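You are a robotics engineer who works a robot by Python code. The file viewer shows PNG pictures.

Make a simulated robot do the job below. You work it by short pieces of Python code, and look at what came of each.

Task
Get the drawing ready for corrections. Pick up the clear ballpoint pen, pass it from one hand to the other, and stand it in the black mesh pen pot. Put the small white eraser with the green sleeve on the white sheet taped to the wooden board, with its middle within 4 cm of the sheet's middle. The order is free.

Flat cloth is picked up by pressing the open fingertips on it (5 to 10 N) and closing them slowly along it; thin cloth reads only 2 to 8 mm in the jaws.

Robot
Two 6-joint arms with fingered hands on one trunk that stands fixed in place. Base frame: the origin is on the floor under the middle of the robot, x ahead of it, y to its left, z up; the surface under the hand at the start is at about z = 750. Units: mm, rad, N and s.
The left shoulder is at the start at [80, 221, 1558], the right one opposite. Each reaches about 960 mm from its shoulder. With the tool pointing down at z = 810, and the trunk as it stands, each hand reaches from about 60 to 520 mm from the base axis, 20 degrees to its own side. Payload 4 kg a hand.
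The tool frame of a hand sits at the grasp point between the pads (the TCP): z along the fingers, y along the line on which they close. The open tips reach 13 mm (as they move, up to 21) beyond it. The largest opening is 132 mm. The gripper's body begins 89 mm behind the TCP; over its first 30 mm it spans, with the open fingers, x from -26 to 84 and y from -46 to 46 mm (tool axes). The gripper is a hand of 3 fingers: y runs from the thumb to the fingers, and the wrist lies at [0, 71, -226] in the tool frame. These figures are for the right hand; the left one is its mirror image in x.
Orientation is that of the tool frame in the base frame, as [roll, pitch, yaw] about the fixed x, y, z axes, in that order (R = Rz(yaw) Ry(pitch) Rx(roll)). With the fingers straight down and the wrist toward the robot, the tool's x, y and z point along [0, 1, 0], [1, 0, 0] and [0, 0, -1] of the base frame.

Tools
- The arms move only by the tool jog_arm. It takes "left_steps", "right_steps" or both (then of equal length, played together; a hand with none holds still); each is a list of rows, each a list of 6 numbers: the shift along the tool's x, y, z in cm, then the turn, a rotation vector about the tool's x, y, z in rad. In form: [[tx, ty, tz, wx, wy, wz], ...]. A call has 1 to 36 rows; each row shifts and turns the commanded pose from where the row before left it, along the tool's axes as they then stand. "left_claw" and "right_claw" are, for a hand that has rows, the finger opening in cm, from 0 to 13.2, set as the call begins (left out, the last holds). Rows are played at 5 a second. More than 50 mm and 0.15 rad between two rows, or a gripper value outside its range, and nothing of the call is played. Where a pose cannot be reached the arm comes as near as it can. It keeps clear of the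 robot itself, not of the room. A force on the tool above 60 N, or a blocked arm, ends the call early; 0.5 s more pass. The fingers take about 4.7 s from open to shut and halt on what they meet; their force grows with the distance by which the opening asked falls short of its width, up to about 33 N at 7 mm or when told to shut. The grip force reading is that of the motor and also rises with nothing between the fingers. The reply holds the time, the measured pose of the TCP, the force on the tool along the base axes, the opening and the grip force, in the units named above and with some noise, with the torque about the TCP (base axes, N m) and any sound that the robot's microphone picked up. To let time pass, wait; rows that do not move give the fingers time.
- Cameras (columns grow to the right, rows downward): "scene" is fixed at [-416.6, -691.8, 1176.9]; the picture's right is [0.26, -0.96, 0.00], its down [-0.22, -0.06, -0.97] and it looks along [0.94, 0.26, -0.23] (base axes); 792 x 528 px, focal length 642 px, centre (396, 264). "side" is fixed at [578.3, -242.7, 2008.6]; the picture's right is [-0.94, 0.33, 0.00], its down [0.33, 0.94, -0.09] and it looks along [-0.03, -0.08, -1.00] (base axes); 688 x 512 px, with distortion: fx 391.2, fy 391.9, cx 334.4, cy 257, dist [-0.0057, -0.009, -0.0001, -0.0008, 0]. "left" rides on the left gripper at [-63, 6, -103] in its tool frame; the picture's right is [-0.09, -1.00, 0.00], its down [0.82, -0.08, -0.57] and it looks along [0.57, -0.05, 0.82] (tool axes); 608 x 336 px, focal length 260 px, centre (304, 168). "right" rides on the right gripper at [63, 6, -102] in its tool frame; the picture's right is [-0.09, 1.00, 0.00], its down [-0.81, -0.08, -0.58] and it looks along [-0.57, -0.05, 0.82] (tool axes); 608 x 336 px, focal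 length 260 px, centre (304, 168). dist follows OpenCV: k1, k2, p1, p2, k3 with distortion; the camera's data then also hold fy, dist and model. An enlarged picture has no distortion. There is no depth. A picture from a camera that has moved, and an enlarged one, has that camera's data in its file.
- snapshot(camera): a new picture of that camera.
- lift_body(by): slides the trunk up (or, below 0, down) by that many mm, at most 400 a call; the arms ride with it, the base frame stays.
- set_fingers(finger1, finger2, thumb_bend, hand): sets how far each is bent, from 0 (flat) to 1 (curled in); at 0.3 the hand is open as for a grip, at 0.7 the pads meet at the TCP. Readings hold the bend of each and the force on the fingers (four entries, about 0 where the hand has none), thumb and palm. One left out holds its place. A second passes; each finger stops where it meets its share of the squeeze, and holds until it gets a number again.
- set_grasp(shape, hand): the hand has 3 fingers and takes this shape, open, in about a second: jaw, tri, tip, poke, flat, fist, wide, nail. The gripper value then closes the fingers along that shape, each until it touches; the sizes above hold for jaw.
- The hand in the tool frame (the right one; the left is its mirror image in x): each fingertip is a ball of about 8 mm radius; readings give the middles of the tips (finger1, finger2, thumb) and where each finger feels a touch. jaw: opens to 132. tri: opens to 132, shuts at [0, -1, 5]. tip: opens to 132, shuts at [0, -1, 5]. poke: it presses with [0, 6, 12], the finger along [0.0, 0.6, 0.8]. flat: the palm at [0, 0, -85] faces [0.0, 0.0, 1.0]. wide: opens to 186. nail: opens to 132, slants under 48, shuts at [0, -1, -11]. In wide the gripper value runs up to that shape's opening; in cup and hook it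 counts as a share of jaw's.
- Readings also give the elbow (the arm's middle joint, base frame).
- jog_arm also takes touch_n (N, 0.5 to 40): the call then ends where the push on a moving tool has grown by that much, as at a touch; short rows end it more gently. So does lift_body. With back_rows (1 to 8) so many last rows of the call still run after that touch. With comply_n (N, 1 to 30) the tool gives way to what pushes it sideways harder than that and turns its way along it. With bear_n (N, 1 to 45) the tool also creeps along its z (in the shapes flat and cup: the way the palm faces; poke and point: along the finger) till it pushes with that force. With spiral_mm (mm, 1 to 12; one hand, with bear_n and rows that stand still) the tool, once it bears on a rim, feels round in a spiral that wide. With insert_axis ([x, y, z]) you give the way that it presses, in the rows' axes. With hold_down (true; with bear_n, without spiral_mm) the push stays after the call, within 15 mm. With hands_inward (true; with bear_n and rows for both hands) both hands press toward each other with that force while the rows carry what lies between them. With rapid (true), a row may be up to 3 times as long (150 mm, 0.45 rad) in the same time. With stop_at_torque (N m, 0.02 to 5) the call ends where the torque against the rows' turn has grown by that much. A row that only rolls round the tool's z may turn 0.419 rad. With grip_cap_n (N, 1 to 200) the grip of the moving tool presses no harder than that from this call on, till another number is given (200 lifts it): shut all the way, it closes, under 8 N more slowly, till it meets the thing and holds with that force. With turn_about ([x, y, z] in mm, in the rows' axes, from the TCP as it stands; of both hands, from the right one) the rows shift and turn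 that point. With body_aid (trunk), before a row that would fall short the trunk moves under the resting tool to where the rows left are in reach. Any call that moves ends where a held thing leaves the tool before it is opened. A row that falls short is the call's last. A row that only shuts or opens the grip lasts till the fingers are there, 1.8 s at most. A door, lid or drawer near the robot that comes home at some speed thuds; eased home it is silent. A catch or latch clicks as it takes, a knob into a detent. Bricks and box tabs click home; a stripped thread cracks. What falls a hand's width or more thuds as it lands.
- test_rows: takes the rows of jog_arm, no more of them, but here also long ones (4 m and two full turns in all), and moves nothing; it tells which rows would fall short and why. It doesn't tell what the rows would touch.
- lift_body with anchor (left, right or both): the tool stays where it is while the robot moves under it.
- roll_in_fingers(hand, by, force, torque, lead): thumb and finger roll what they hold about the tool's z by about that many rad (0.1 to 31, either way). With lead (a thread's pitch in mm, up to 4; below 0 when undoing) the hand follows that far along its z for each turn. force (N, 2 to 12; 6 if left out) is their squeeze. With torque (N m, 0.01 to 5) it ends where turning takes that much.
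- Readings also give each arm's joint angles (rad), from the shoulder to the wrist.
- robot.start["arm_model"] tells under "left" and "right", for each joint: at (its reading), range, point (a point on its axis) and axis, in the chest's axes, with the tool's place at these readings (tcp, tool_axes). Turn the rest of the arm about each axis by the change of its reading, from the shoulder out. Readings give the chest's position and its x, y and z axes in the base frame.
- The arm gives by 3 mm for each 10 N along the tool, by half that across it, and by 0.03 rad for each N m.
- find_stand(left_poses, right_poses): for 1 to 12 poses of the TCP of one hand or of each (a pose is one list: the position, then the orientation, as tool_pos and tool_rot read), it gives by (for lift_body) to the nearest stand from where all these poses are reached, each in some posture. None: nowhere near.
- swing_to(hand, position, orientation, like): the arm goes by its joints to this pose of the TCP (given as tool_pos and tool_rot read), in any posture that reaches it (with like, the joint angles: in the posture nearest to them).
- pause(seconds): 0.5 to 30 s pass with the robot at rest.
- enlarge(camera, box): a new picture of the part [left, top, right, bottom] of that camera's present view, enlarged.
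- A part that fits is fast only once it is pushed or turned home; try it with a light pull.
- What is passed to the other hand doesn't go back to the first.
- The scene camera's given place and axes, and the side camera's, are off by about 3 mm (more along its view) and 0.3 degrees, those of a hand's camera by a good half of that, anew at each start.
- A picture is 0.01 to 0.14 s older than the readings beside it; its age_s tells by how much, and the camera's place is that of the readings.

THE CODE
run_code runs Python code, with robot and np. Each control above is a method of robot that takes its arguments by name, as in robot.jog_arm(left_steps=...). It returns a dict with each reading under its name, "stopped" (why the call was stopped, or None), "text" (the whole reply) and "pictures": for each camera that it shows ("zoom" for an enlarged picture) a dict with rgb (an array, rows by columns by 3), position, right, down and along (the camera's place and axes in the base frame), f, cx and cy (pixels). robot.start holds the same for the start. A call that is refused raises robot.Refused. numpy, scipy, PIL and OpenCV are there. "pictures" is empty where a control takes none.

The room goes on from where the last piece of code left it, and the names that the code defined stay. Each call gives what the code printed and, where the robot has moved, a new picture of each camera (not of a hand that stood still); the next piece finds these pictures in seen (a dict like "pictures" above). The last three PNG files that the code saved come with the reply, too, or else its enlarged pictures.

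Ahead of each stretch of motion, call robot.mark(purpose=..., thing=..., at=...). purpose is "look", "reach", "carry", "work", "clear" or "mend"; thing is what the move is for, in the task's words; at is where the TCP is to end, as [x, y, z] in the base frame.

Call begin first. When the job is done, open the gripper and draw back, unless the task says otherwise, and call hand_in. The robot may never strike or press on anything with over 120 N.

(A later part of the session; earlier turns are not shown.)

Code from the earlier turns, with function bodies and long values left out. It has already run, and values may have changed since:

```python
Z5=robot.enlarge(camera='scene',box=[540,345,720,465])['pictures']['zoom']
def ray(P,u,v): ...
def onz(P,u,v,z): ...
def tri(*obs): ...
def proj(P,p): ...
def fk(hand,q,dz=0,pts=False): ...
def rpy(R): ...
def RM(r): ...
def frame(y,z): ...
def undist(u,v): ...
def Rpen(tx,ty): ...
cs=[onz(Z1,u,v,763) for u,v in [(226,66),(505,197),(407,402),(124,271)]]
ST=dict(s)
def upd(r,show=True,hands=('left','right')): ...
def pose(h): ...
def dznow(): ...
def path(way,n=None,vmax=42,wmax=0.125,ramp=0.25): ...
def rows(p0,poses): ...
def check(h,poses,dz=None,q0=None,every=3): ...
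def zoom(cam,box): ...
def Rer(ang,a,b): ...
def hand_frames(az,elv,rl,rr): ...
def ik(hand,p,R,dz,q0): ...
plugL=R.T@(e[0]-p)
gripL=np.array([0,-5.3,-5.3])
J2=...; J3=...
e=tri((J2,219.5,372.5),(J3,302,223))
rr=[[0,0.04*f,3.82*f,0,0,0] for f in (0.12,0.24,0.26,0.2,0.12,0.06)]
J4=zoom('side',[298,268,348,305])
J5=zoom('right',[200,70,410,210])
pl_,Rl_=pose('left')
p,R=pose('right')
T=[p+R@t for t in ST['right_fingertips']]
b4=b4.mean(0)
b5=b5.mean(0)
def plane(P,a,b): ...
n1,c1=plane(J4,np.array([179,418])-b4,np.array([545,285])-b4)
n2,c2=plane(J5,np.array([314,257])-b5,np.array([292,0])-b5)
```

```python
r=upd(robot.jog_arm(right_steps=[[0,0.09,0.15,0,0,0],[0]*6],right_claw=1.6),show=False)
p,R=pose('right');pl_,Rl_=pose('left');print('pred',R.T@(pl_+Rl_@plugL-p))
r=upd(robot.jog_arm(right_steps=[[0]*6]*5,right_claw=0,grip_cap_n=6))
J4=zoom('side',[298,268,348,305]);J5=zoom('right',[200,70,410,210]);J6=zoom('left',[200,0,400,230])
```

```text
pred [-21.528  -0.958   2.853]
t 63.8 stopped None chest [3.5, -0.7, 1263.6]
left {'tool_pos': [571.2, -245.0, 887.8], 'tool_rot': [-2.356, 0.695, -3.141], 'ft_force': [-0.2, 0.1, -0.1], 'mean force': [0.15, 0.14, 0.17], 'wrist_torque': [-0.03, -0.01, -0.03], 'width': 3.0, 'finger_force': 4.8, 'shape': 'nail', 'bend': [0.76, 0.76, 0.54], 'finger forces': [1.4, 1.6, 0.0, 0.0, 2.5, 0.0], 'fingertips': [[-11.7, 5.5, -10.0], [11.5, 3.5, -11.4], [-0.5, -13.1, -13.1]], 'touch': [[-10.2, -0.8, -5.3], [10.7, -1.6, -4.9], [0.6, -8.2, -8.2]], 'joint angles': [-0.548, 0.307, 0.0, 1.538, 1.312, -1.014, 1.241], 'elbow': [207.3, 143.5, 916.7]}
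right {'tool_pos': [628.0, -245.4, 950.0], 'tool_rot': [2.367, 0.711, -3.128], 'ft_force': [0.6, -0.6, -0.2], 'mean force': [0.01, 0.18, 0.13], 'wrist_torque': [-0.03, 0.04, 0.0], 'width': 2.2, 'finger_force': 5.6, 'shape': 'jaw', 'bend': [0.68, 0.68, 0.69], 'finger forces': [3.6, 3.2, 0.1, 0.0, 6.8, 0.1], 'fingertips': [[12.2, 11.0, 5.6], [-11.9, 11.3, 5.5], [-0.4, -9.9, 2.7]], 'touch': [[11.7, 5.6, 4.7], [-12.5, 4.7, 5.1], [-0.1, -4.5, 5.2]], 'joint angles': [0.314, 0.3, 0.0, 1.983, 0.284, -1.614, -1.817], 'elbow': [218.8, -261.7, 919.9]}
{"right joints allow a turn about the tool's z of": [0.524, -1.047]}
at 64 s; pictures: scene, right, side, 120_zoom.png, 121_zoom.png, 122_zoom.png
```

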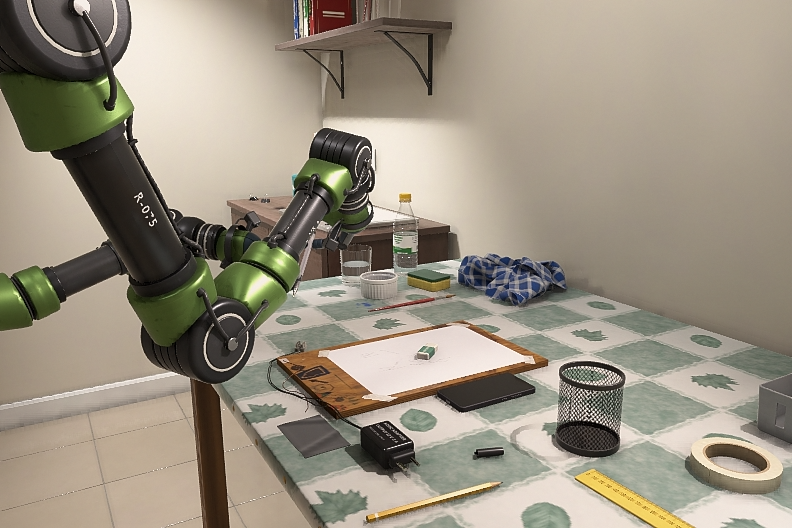

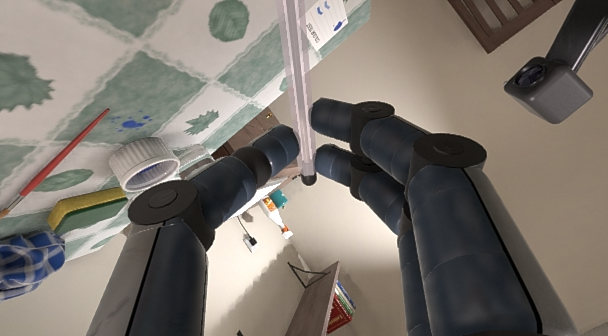

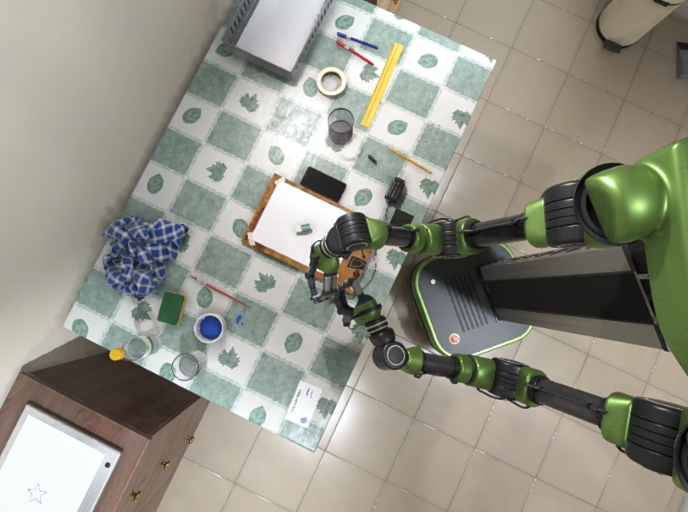

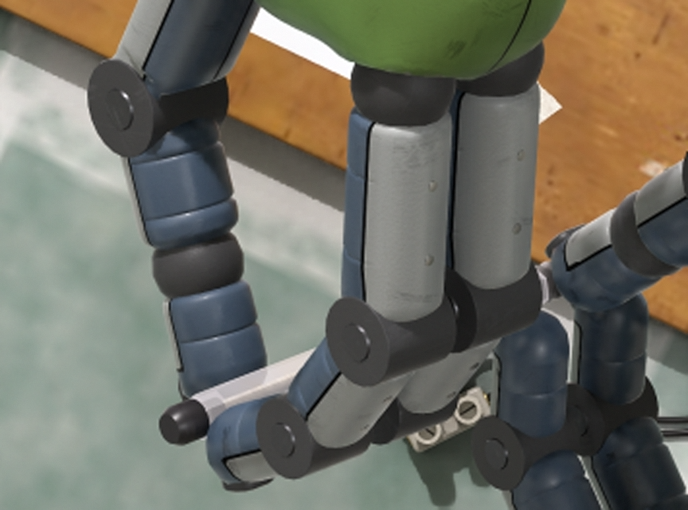

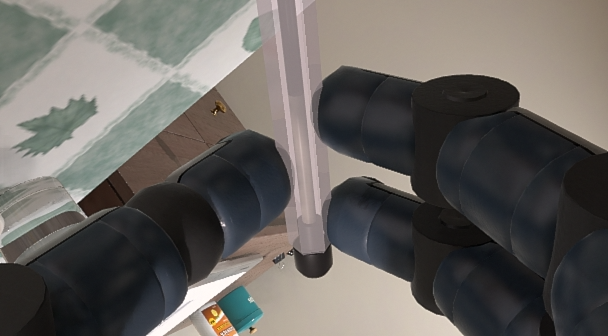

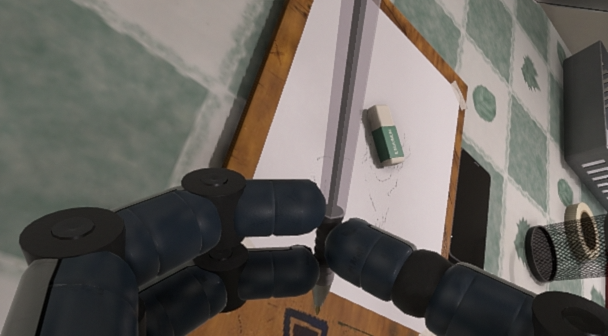

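```python
p,R=pose('left')
robot.mark(purpose='clear',thing='clear ballpoint pen',at=[float(x) for x in p-70*R[:,2]])
r=upd(robot.jog_arm(left_steps=[[0]*6],left_claw=3.0),show=False)
print(r['left_width'],r['left_finger forces'],r['right_finger forces'],r.get('right_touch'),r['stopped'])
if r['right_finger forces'][4]>3 and r['left_width']>20:
    r=upd(robot.jog_arm(left_steps=[[0,0,-7*f,0,0,0] for f in (0.12,0.24,0.28,0.24,0.12)]))
K1=zoom('scene',[260,215,380,305]);K2=zoom('side',[290,255,370,315]);K3=zoom('side',[270,80,370,160])
```

```text
29.6 [0.0, 0.0, 0.0, 0.0, 0.1, 0.1] [3.6, 3.2, 0.0, 0.0, 6.8, 0.1] [[10.5, 4.6, 5.2], [-12.3, 4.7, 5.2], [0.3, -3.5, 4.2]] None
t 66.5 stopped None chest [3.3, -0.5, 1263.6]
left {'tool_pos': [539.6, -196.0, 925.5], 'tool_rot': [-2.356, 0.695, -3.141], 'ft_force': [0.3, -0.5, -0.3], 'wrist_torque': [0.01, 0.0, 0.02], 'width': 29.5, 'finger_force': 0.3, 'shape': 'nail', 'bend': [0.66, 0.66, 0.48], 'finger forces': [0.0, 0.1, 0.0, 0.0, 0.0, 0.0], 'fingertips': [[-11.8, 22.1, -10.7], [11.6, 22.2, -10.7], [0.2, -23.8, -11.1]], 'joint angles': [-0.49, 0.199, 0.0, 1.801, 1.257, -1.11, 1.396], 'elbow': [176.8, 168.9, 903.8]}
right {'tool_pos': [628.1, -245.3, 949.9], 'tool_rot': [2.367, 0.711, -3.128], 'ft_force': [0.1, 0.3, 0.2], 'wrist_torque': [-0.02, -0.02, 0.01], 'width': 2.2, 'finger_force': 5.9, 'shape': 'jaw', 'bend': [0.68, 0.68, 0.69], 'finger forces': [3.5, 3.2, 0.0, 0.1, 6.8, 0.0], 'fingertips': [[13.1, 9.3, 5.7], [-11.9, 11.3, 5.5], [-0.4, -9.9, 2.7]], 'touch': [[10.9, 4.1, 5.8], [-12.3, 5.3, 5.3], [0.1, -3.7, 5.1]], 'joint angles': [0.314, 0.3, 0.0, 1.983, 0.284, -1.614, -1.817], 'elbow': [218.8, -261.7, 919.9]}
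{"left joints allow a turn about the tool's z of": [4.712, -1.047]}
at 67 s; pictures: scene, left, side, 126_zoom.png, 127_zoom.png, 128_zoom.png
```

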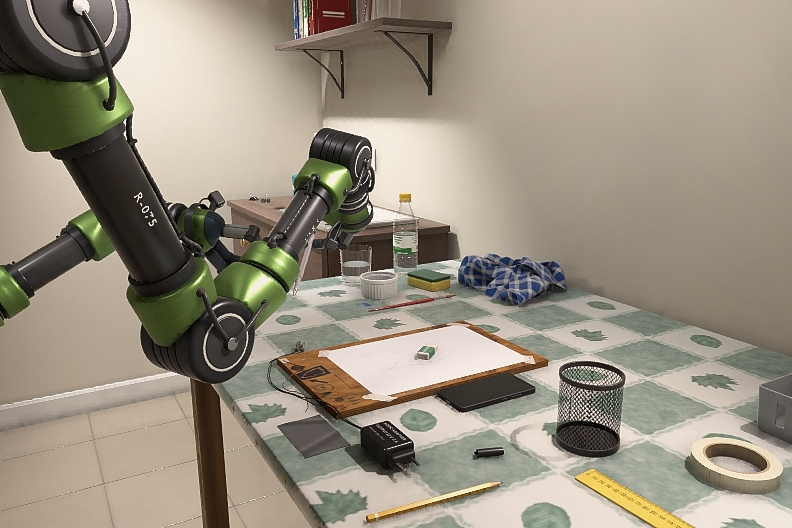

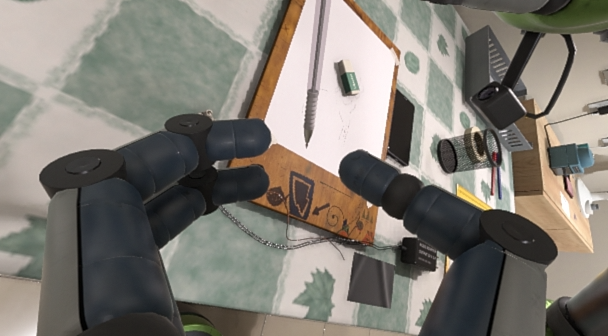

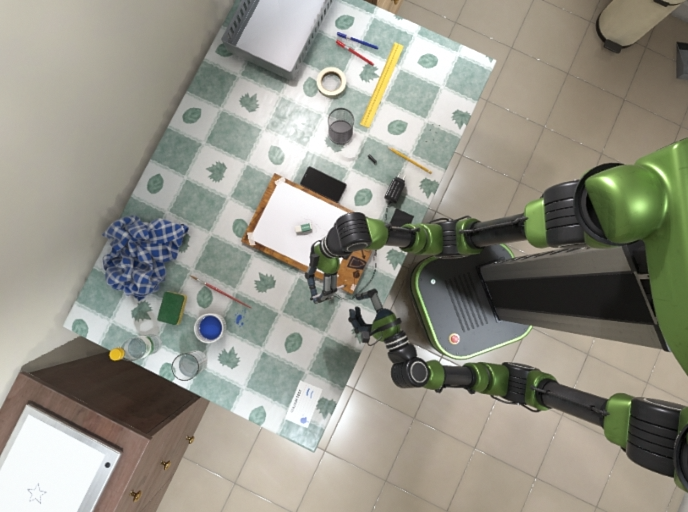

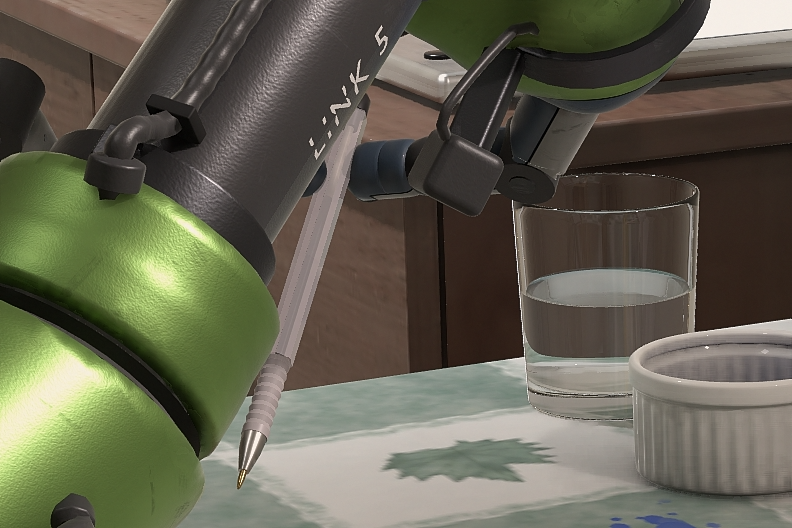

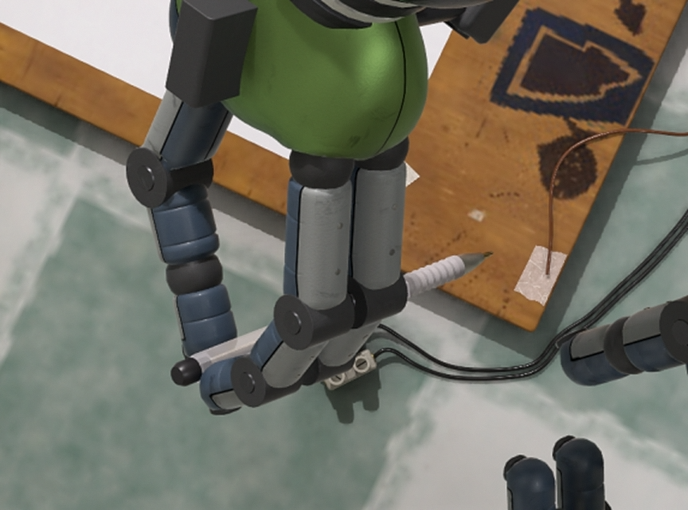

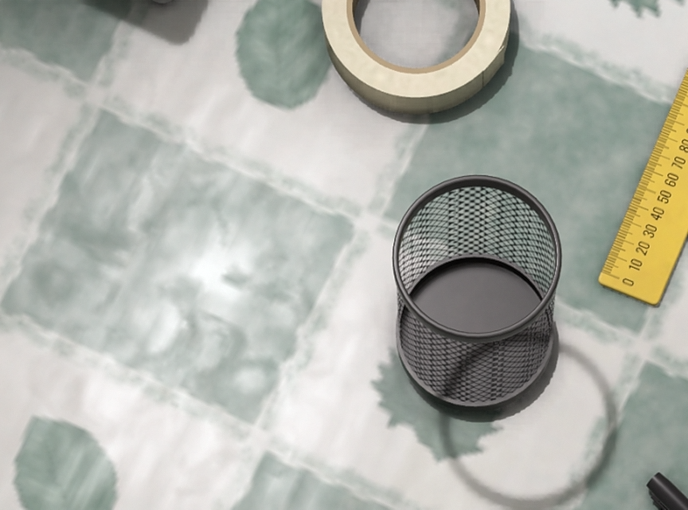

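```python
p,R=pose('right')
e=tri((K1,238-18,489+1),(K2,493-5.5,253+3.5));tipR=R.T@(e[0]-p);print(e,tipR)
POT=np.array([386.5,-728.5])
dv=POT-Z5['position'][:2];dv/=np.linalg.norm(dv);fr=POT-40*dv
for z in(750,753,845,850): print(z,proj(Z5,[*fr,z]))
u,_,RP=hand_frames(-18,78,0,0);h=RP[:2,2]/np.linalg.norm(RP[:2,2])
tipR=np.array([121.5,0.3,4.7])
PF=np.array([*(POT-5*h),754])-RP@tipR;print(PF)
robot.mark(purpose='carry',thing='clear ballpoint pen',at=[float(x) for x in PF])
pr=path([(p,R),(PF+[0,0,122],RP)],vmax=36,ramp=0.3)
dn=path([pr[-1],(PF,RP)])
q=check('right',pr,every=7);check('right',dn,q0=q)
rr=rows((p,R),pr)
t=robot.test_rows(right_steps=rr+rows(pr[-1],dn))['text'];print(t)
if 'fall short' not in t:
    r=upd(robot.jog_arm(right_steps=rr),hands=('right',))
    M1=zoom('scene',[440,215,710,465]);M2=zoom('side',[290,75,390,150])
```

```text
(array([ 538.321, -245.76 ,  868.676]), [0.3, 0.3]) [121.031  -1.524   2.645]
750 [189.714 506.214]
753 [190.427 496.728]
845 [212.915 197.628]
850 [214.172 180.904]
[ 401.305 -733.626  873.822]
right 0 [ 627. -248.  950.] q [ 0.32  0.3   1.98  0.28 -1.61 -1.82] err 0.0 elb [ 219. -267.  917.] wr [ 490. -356. 1110.]
right 7 [ 559. -394.  964.] q [ 0.62  0.14  2.2   0.25 -1.46 -1.9 ] err 0.0 elb [ 152. -272.  897.] wr [ 374. -431. 1107.]
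right 14 [ 456. -616.  985.] q [ 1.07  0.07  2.15  0.31 -1.03 -2.  ] err 0.0 elb [ 111. -278.  893.] wr [ 251. -536. 1072.]
right 21 [ 401. -734.  996.] q [ 1.23  0.14  1.98  0.31 -0.73 -1.97] err 0.0 elb [ 109. -304.  897.] wr [ 213. -598. 1043.]
right 0 [ 401. -734.  975.] q [ 1.23  0.12  1.94  0.33 -0.68 -2.  ] err 0.0 elb [ 106. -297.  896.] wr [ 213. -598. 1022.]
right 3 [ 401. -734.  874.] q [ 1.23  0.05  1.71  0.53 -0.41 -2.24] err 0.0 elb [  99. -275.  891.] wr [ 213. -598.  921.]
every row is in reach
right fingertips at the last pose, as now bent (base frame): [[409.0, -726.0, 862.0], [414.0, -726.0, 885.0], [403.0, -745.0, 874.0]]
t 71.3 stopped None chest [0.7, -1.3, 1263.8]
right {'tool_pos': [402.8, -733.4, 996.0], 'tool_rot': [-3.124, 1.359, 2.846], 'ft_force': [0.0, 0.6, -0.2], 'wrist_torque': [-0.02, -0.03, 0.0], 'width': 2.0, 'finger_force': 6.7, 'shape': 'jaw', 'bend': [0.68, 0.69, 0.7], 'finger forces': [3.3, 3.3, 0.1, 0.0, 6.5, 0.1], 'fingertips': [[13.1, 9.3, 5.7], [-12.1, 9.7, 5.3], [0.0, -10.9, 5.0]], 'touch': [[12.3, 3.8, 5.2], [-12.5, 4.2, 5.2], [0.2, -3.8, 5.0]], 'joint angles': [1.23, 0.134, 0.0, 1.991, 0.304, -0.738, -1.97], 'elbow': [112.2, -305.3, 896.7]}
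{"right joints allow a turn about the tool's z of": [5.411, -0.349]}
at 71 s; pictures: scene, right, side, 132_zoom.png, 133_zoom.png
```

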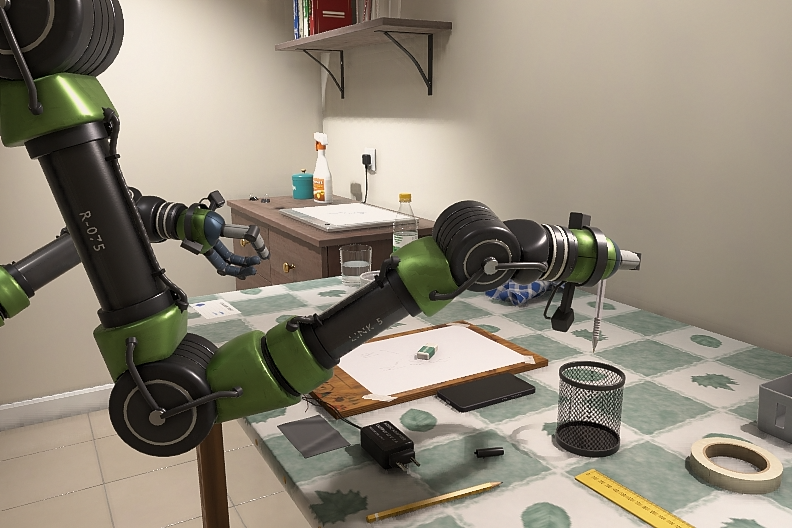

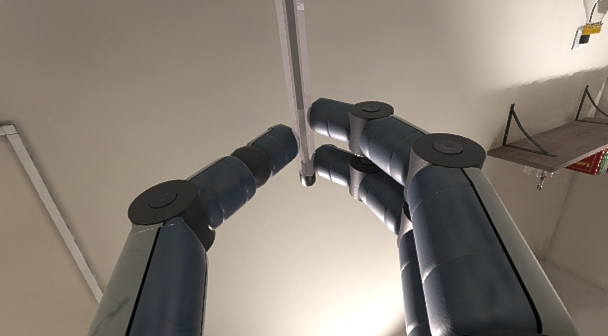

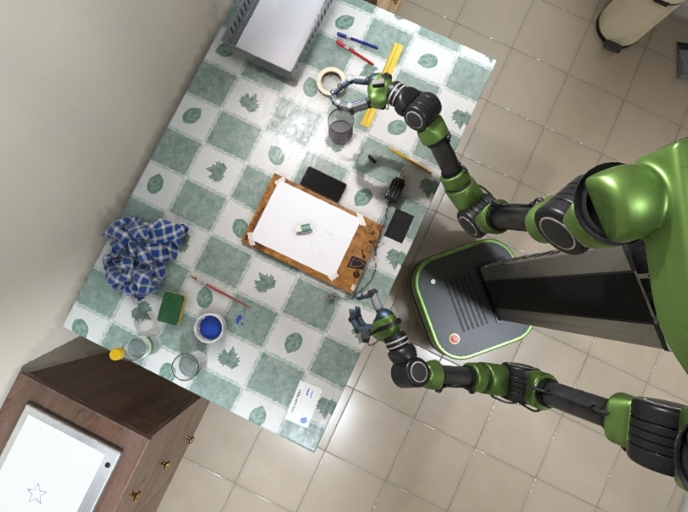

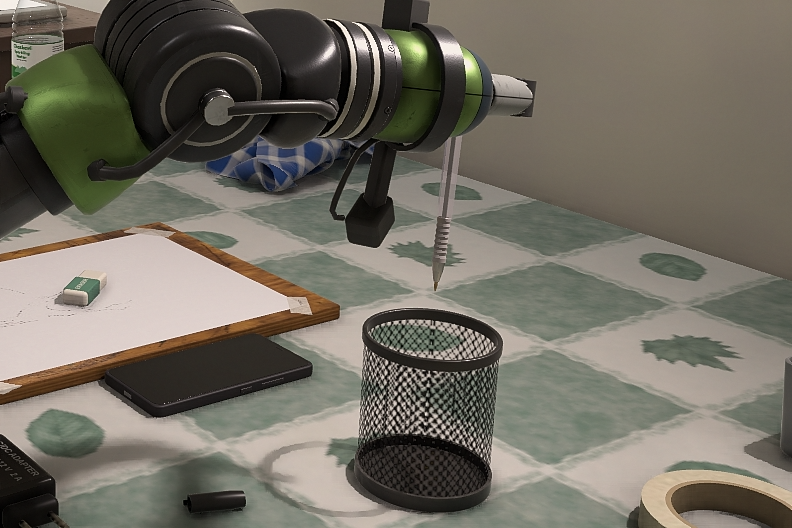

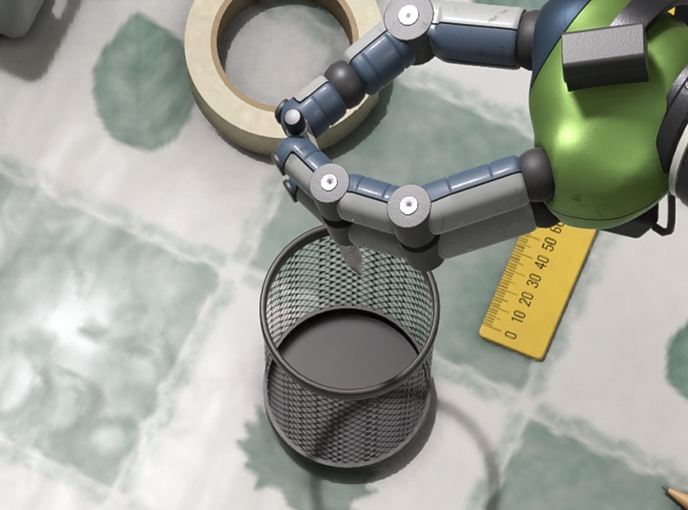

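```python
print(tri((M1,435,291),(M2,361,275)),tri((M1,433,334),(M2,350,308)))
p,R=pose('right')
pr=path([(p,R),(np.array([402.5,-733.2,884]),R)],vmax=18,ramp=0.35)
r=upd(robot.jog_arm(right_steps=rows((p,R),pr)),hands=('right',))
if r['stopped'] is None:
    p,R=pose('right')
    pr=[(np.array([p[0],p[1],z]),R) for z in (881,878.5,876.5,875.5,874.5,873.5,872.7,872)]
    r=upd(robot.jog_arm(right_steps=rows((p,R),pr),touch_n=1.8),hands=('right',))
M1=zoom('scene',[510,320,720,465]);M2=zoom('side',[300,85,380,150])
```

```text
(array([ 381.916, -729.213,  879.482]), [1.9, 1.9]) (array([ 386.672, -729.611,  849.927]), [2.6, 2.6])
t 73.7 stopped None chest [0.7, -1.2, 1263.8]
right {'tool_pos': [401.6, -733.9, 885.4], 'tool_rot': [-3.124, 1.359, 2.845], 'ft_force': [-1.0, 0.4, 0.3], 'wrist_torque': [0.02, -0.01, 0.01], 'width': 2.6, 'finger_force': 5.8, 'shape': 'jaw', 'bend': [0.68, 0.68, 0.7], 'finger forces': [3.5, 3.3, 0.0, 0.1, 6.8, 0.0], 'fingertips': [[13.1, 9.3, 5.7], [-11.9, 10.5, 4.9], [-0.6, -9.5, 4.6]], 'touch': [[10.8, 4.5, 5.0], [-12.5, 3.8, 4.9], [0.2, -4.7, 5.1]], 'joint angles': [1.23, 0.052, 0.0, 1.751, 0.494, -0.44, -2.196], 'elbow': [98.2, -273.9, 892.9]}
{"right joints allow a turn about the tool's z of": [5.76, 0.0]}
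t 76.0 stopped stopped in row 8 (right hand): the force on the tool changed by as much as was asked; the commanded pose now lies on the row's line, as far along as the tool got chest [0.6, -1.0, 1263.8]
right {'tool_pos': [401.5, -734.5, 873.1], 'tool_rot': [-3.124, 1.359, 2.845], 'ft_force': [1.3, -0.4, 2.7], 'wrist_torque': [-0.01, -0.02, -0.01], 'width': 2.6, 'finger_force': 5.5, 'shape': 'jaw', 'bend': [0.68, 0.68, 0.7], 'finger forces': [3.6, 3.1, 0.0, 0.1, 6.7, 0.0], 'fingertips': [[13.1, 9.3, 5.7], [-11.9, 10.5, 4.9], [-0.6, -9.5, 4.6]], 'touch': [[11.4, 3.5, 5.1], [-11.8, 3.9, 5.0], [-0.4, -3.9, 4.5]], 'joint angles': [1.232, 0.049, 0.0, 1.721, 0.532, -0.412, -2.239], 'elbow': [98.3, -273.7, 890.5]}
{"right joints allow a turn about the tool's z of": [5.76, 0.0], 'stopped in row 8 (right hand)': "the force on the tool changed by as much as was asked; the commanded pose now lies on the row's line, as far along as the tool got"}
at 76 s; pictures: scene, right, side, 137_zoom.png, 138_zoom.png
```

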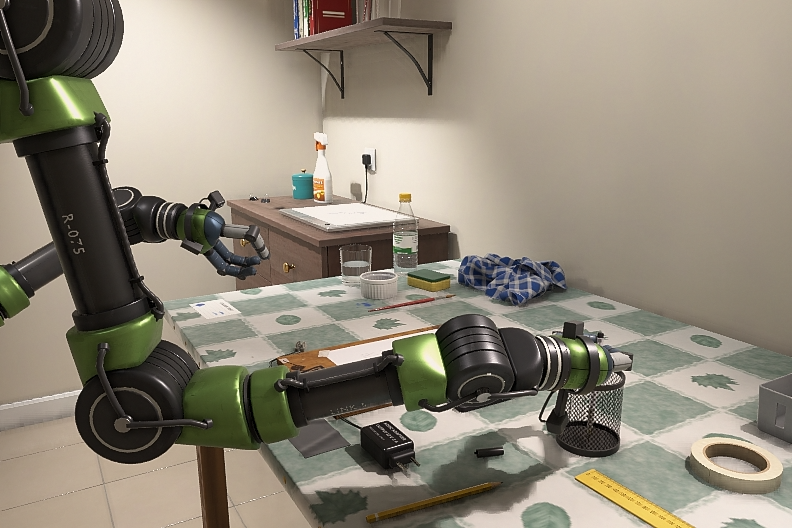

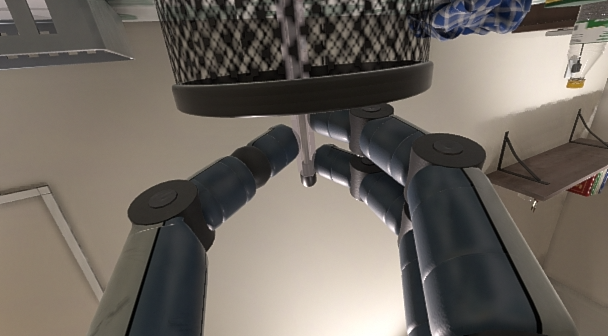

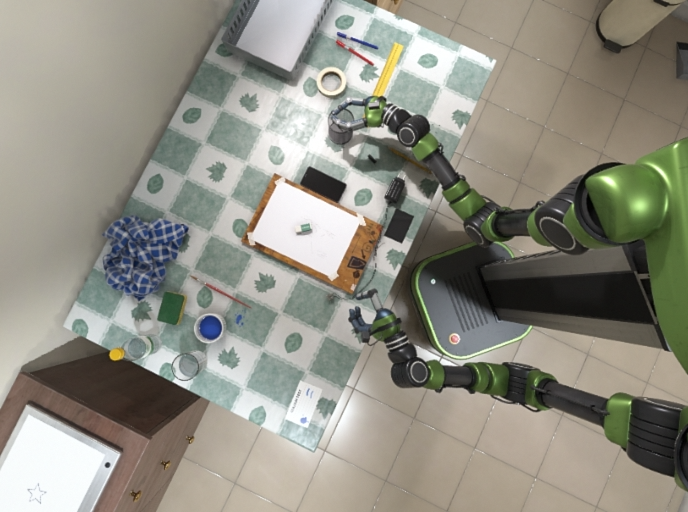

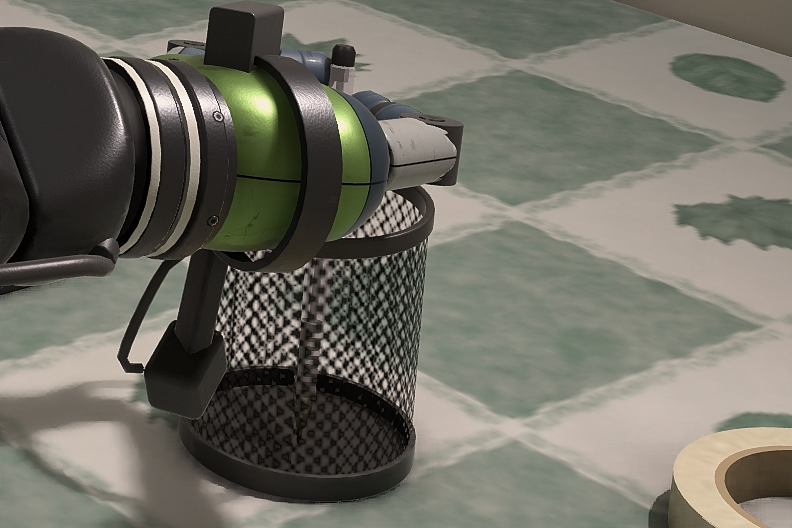

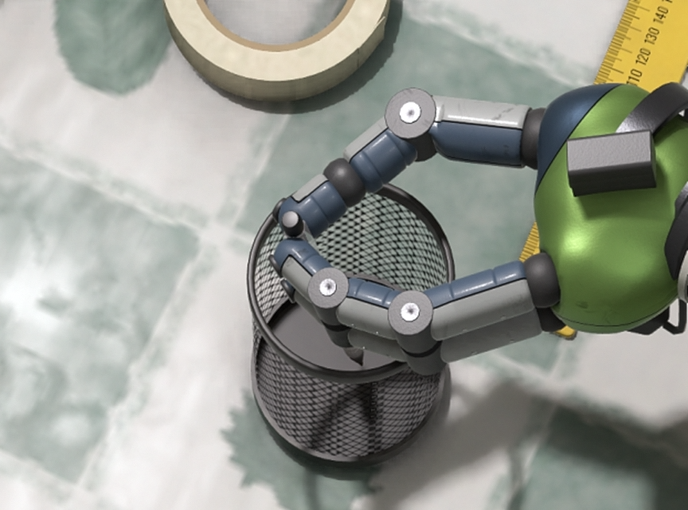

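```python
p,R=pose('right')
BK=p-70*R[:,2]+[0,0,95]
robot.mark(purpose='clear',thing='clear ballpoint pen',at=[float(x) for x in BK])
r=upd(robot.jog_arm(right_steps=[[0]*6],right_claw=3.2),hands=('right',))
M2=zoom('side',[300,85,380,150])
```

```text
t 77.4 stopped None chest [0.6, -1.2, 1263.8]
right {'tool_pos': [401.4, -734.4, 872.7], 'tool_rot': [-3.124, 1.359, 2.845], 'ft_force': [0.5, -0.2, -0.9], 'mean force': [0.07, 0.12, 0.61], 'wrist_torque': [0.0, -0.01, -0.01], 'width': 30.0, 'finger_force': 0.1, 'shape': 'jaw', 'bend': [0.6, 0.6, 0.61], 'finger forces': [0.0, 0.0, 0.0, 0.0, 0.0, 0.0], 'fingertips': [[11.7, 23.4, 5.9], [-11.5, 24.4, 6.4], [0.4, -24.4, 5.1]], 'joint angles': [1.232, 0.049, 0.0, 1.723, 0.532, -0.412, -2.239], 'elbow': [98.3, -273.7, 890.5]}
{"right joints allow a turn about the tool's z of": [5.76, 0.0]}
at 77 s; pictures: scene, right, side, 141_zoom.png
```

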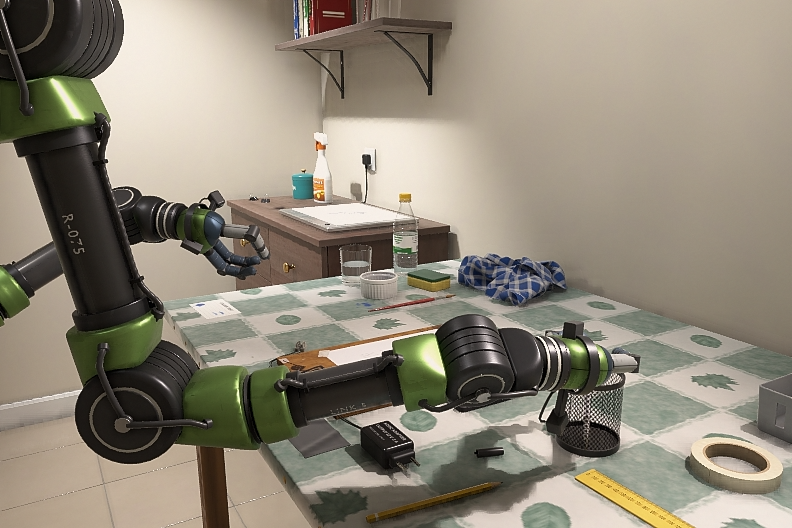

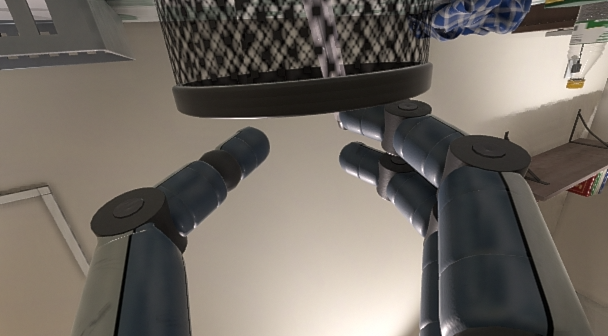

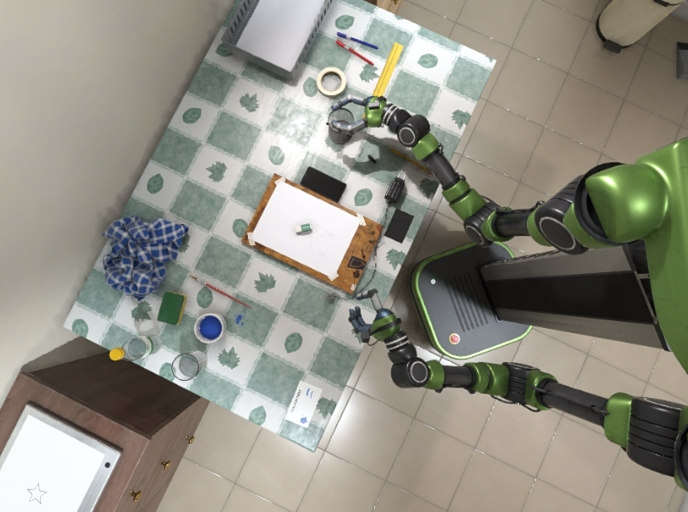

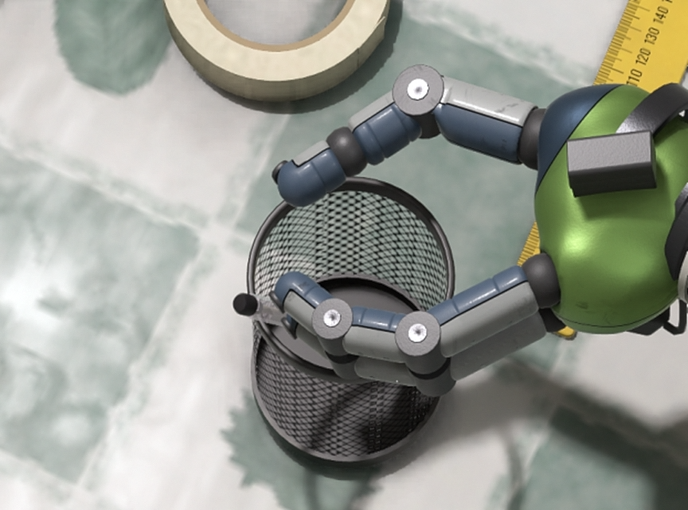

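```python
p,R=pose('right')
pr=path([(p,R),(BK,R)],vmax=22,ramp=0.35)
rr=rows((p,R),pr)
t=robot.test_rows(right_steps=rr)['text'];print(t)
if 'fall short' not in t:
    r=upd(robot.jog_arm(right_steps=rr,right_claw=7.0))
N1=zoom('scene',[510,310,735,460]);N2=zoom('side',[230,160,400,310]);N3=zoom('side',[300,85,380,150])
```

```text
every row is in reach
right fingertips at the last pose, as now bent (base frame): [[347.0, -690.0, 971.0], [352.0, -692.0, 994.0], [334.0, -738.0, 983.0]]
t 79.8 stopped None chest [0.4, -1.1, 1263.8]
left {'tool_pos': [539.5, -196.1, 925.6], 'tool_rot': [-2.356, 0.695, -3.141], 'ft_force': [-0.4, 0.1, 0.0], 'wrist_torque': [0.01, 0.0, 0.01], 'width': 29.5, 'finger_force': 0.1, 'shape': 'nail', 'bend': [0.66, 0.66, 0.48], 'finger forces': [0.0, 0.0, 0.1, 0.0, 0.1, 0.1], 'fingertips': [[-11.8, 22.1, -10.7], [11.6, 22.2, -10.7], [0.2, -23.8, -11.1]], 'joint angles': [-0.489, 0.201, 0.0, 1.798, 1.258, -1.112, 1.395], 'elbow': [179.5, 169.6, 900.7]}
right {'tool_pos': [336.7, -713.2, 983.3], 'tool_rot': [-3.124, 1.359, 2.845], 'ft_force': [-0.1, 0.2, 0.1], 'wrist_torque': [0.0, 0.0, 0.02], 'width': 69.5, 'finger_force': 0.1, 'shape': 'jaw', 'bend': [0.49, 0.49, 0.49], 'finger forces': [0.1, 0.1, 0.0, 0.0, 0.0, 0.0], 'fingertips': [[12.1, 42.9, 5.3], [-12.8, 40.7, 4.8], [0.5, -44.0, 3.9]], 'joint angles': [1.382, 0.028, 0.0, 2.079, 0.518, -0.773, -2.155], 'elbow': [88.6, -266.9, 889.6]}
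{"right joints allow a turn about the tool's z of": [1.92, -0.349]}
at 80 s; pictures: scene, right, side, 145_zoom.png, 146_zoom.png, 147_zoom.png
```

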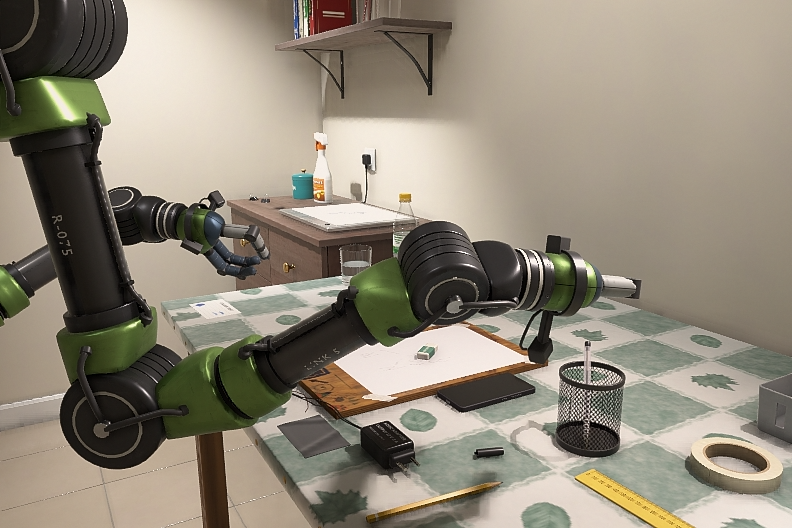

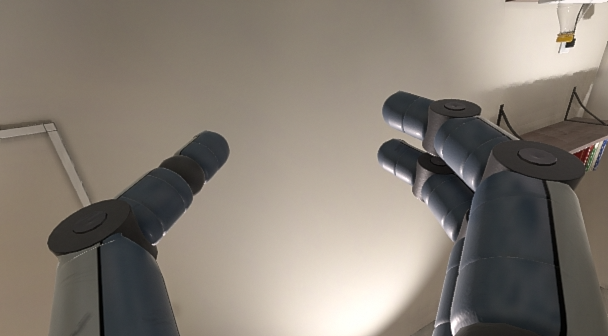

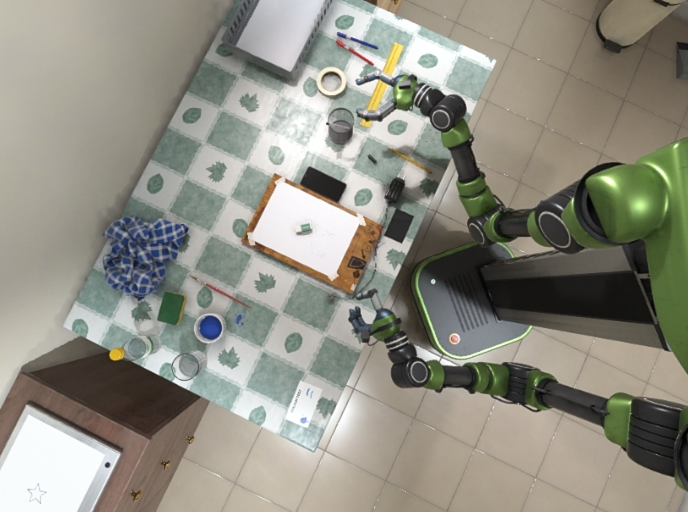

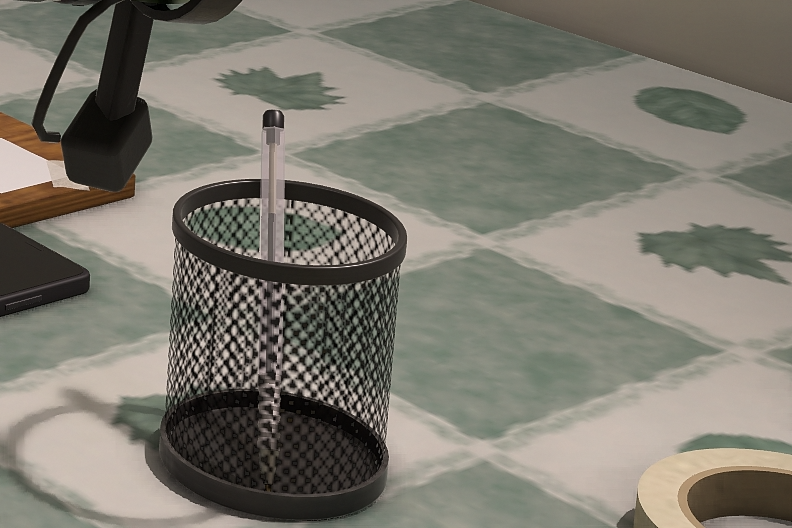

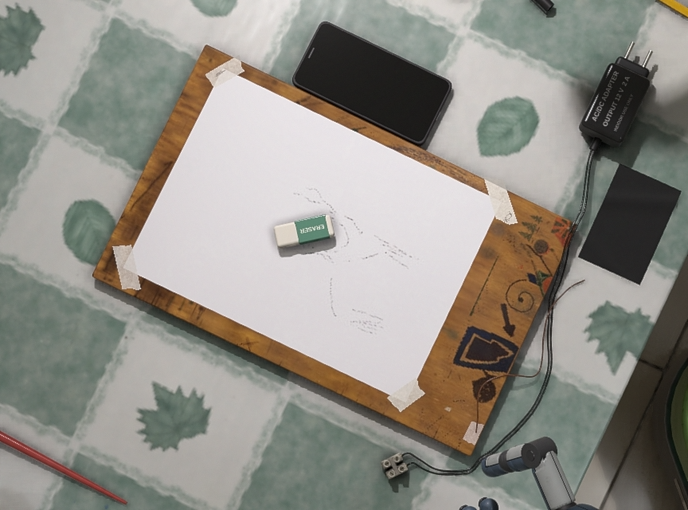

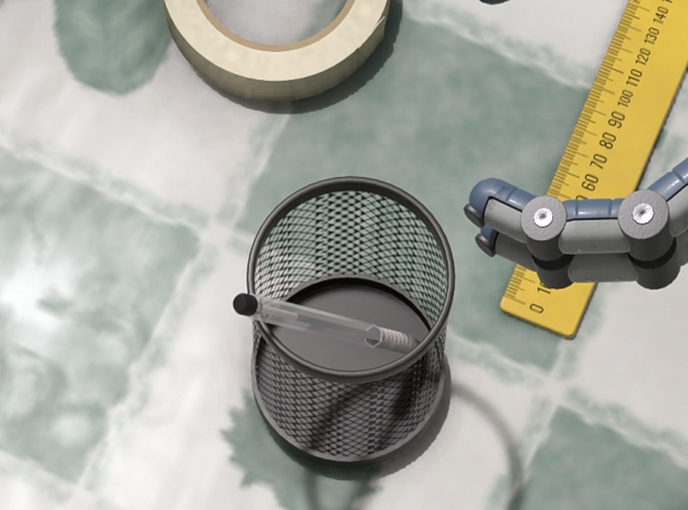

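```python
e=onz(N2,303,230,775);c=np.mean(cs,0);print(e,c,np.linalg.norm((e-c)[:2]))
```

```text
[ 606.125 -464.731  775.   ] [ 596.423 -460.315  763.   ] 10.659323752861885
at 80 s; pictures: none, as the robot has not moved
```

Request:
hand_in()

```text
Handed in.
```

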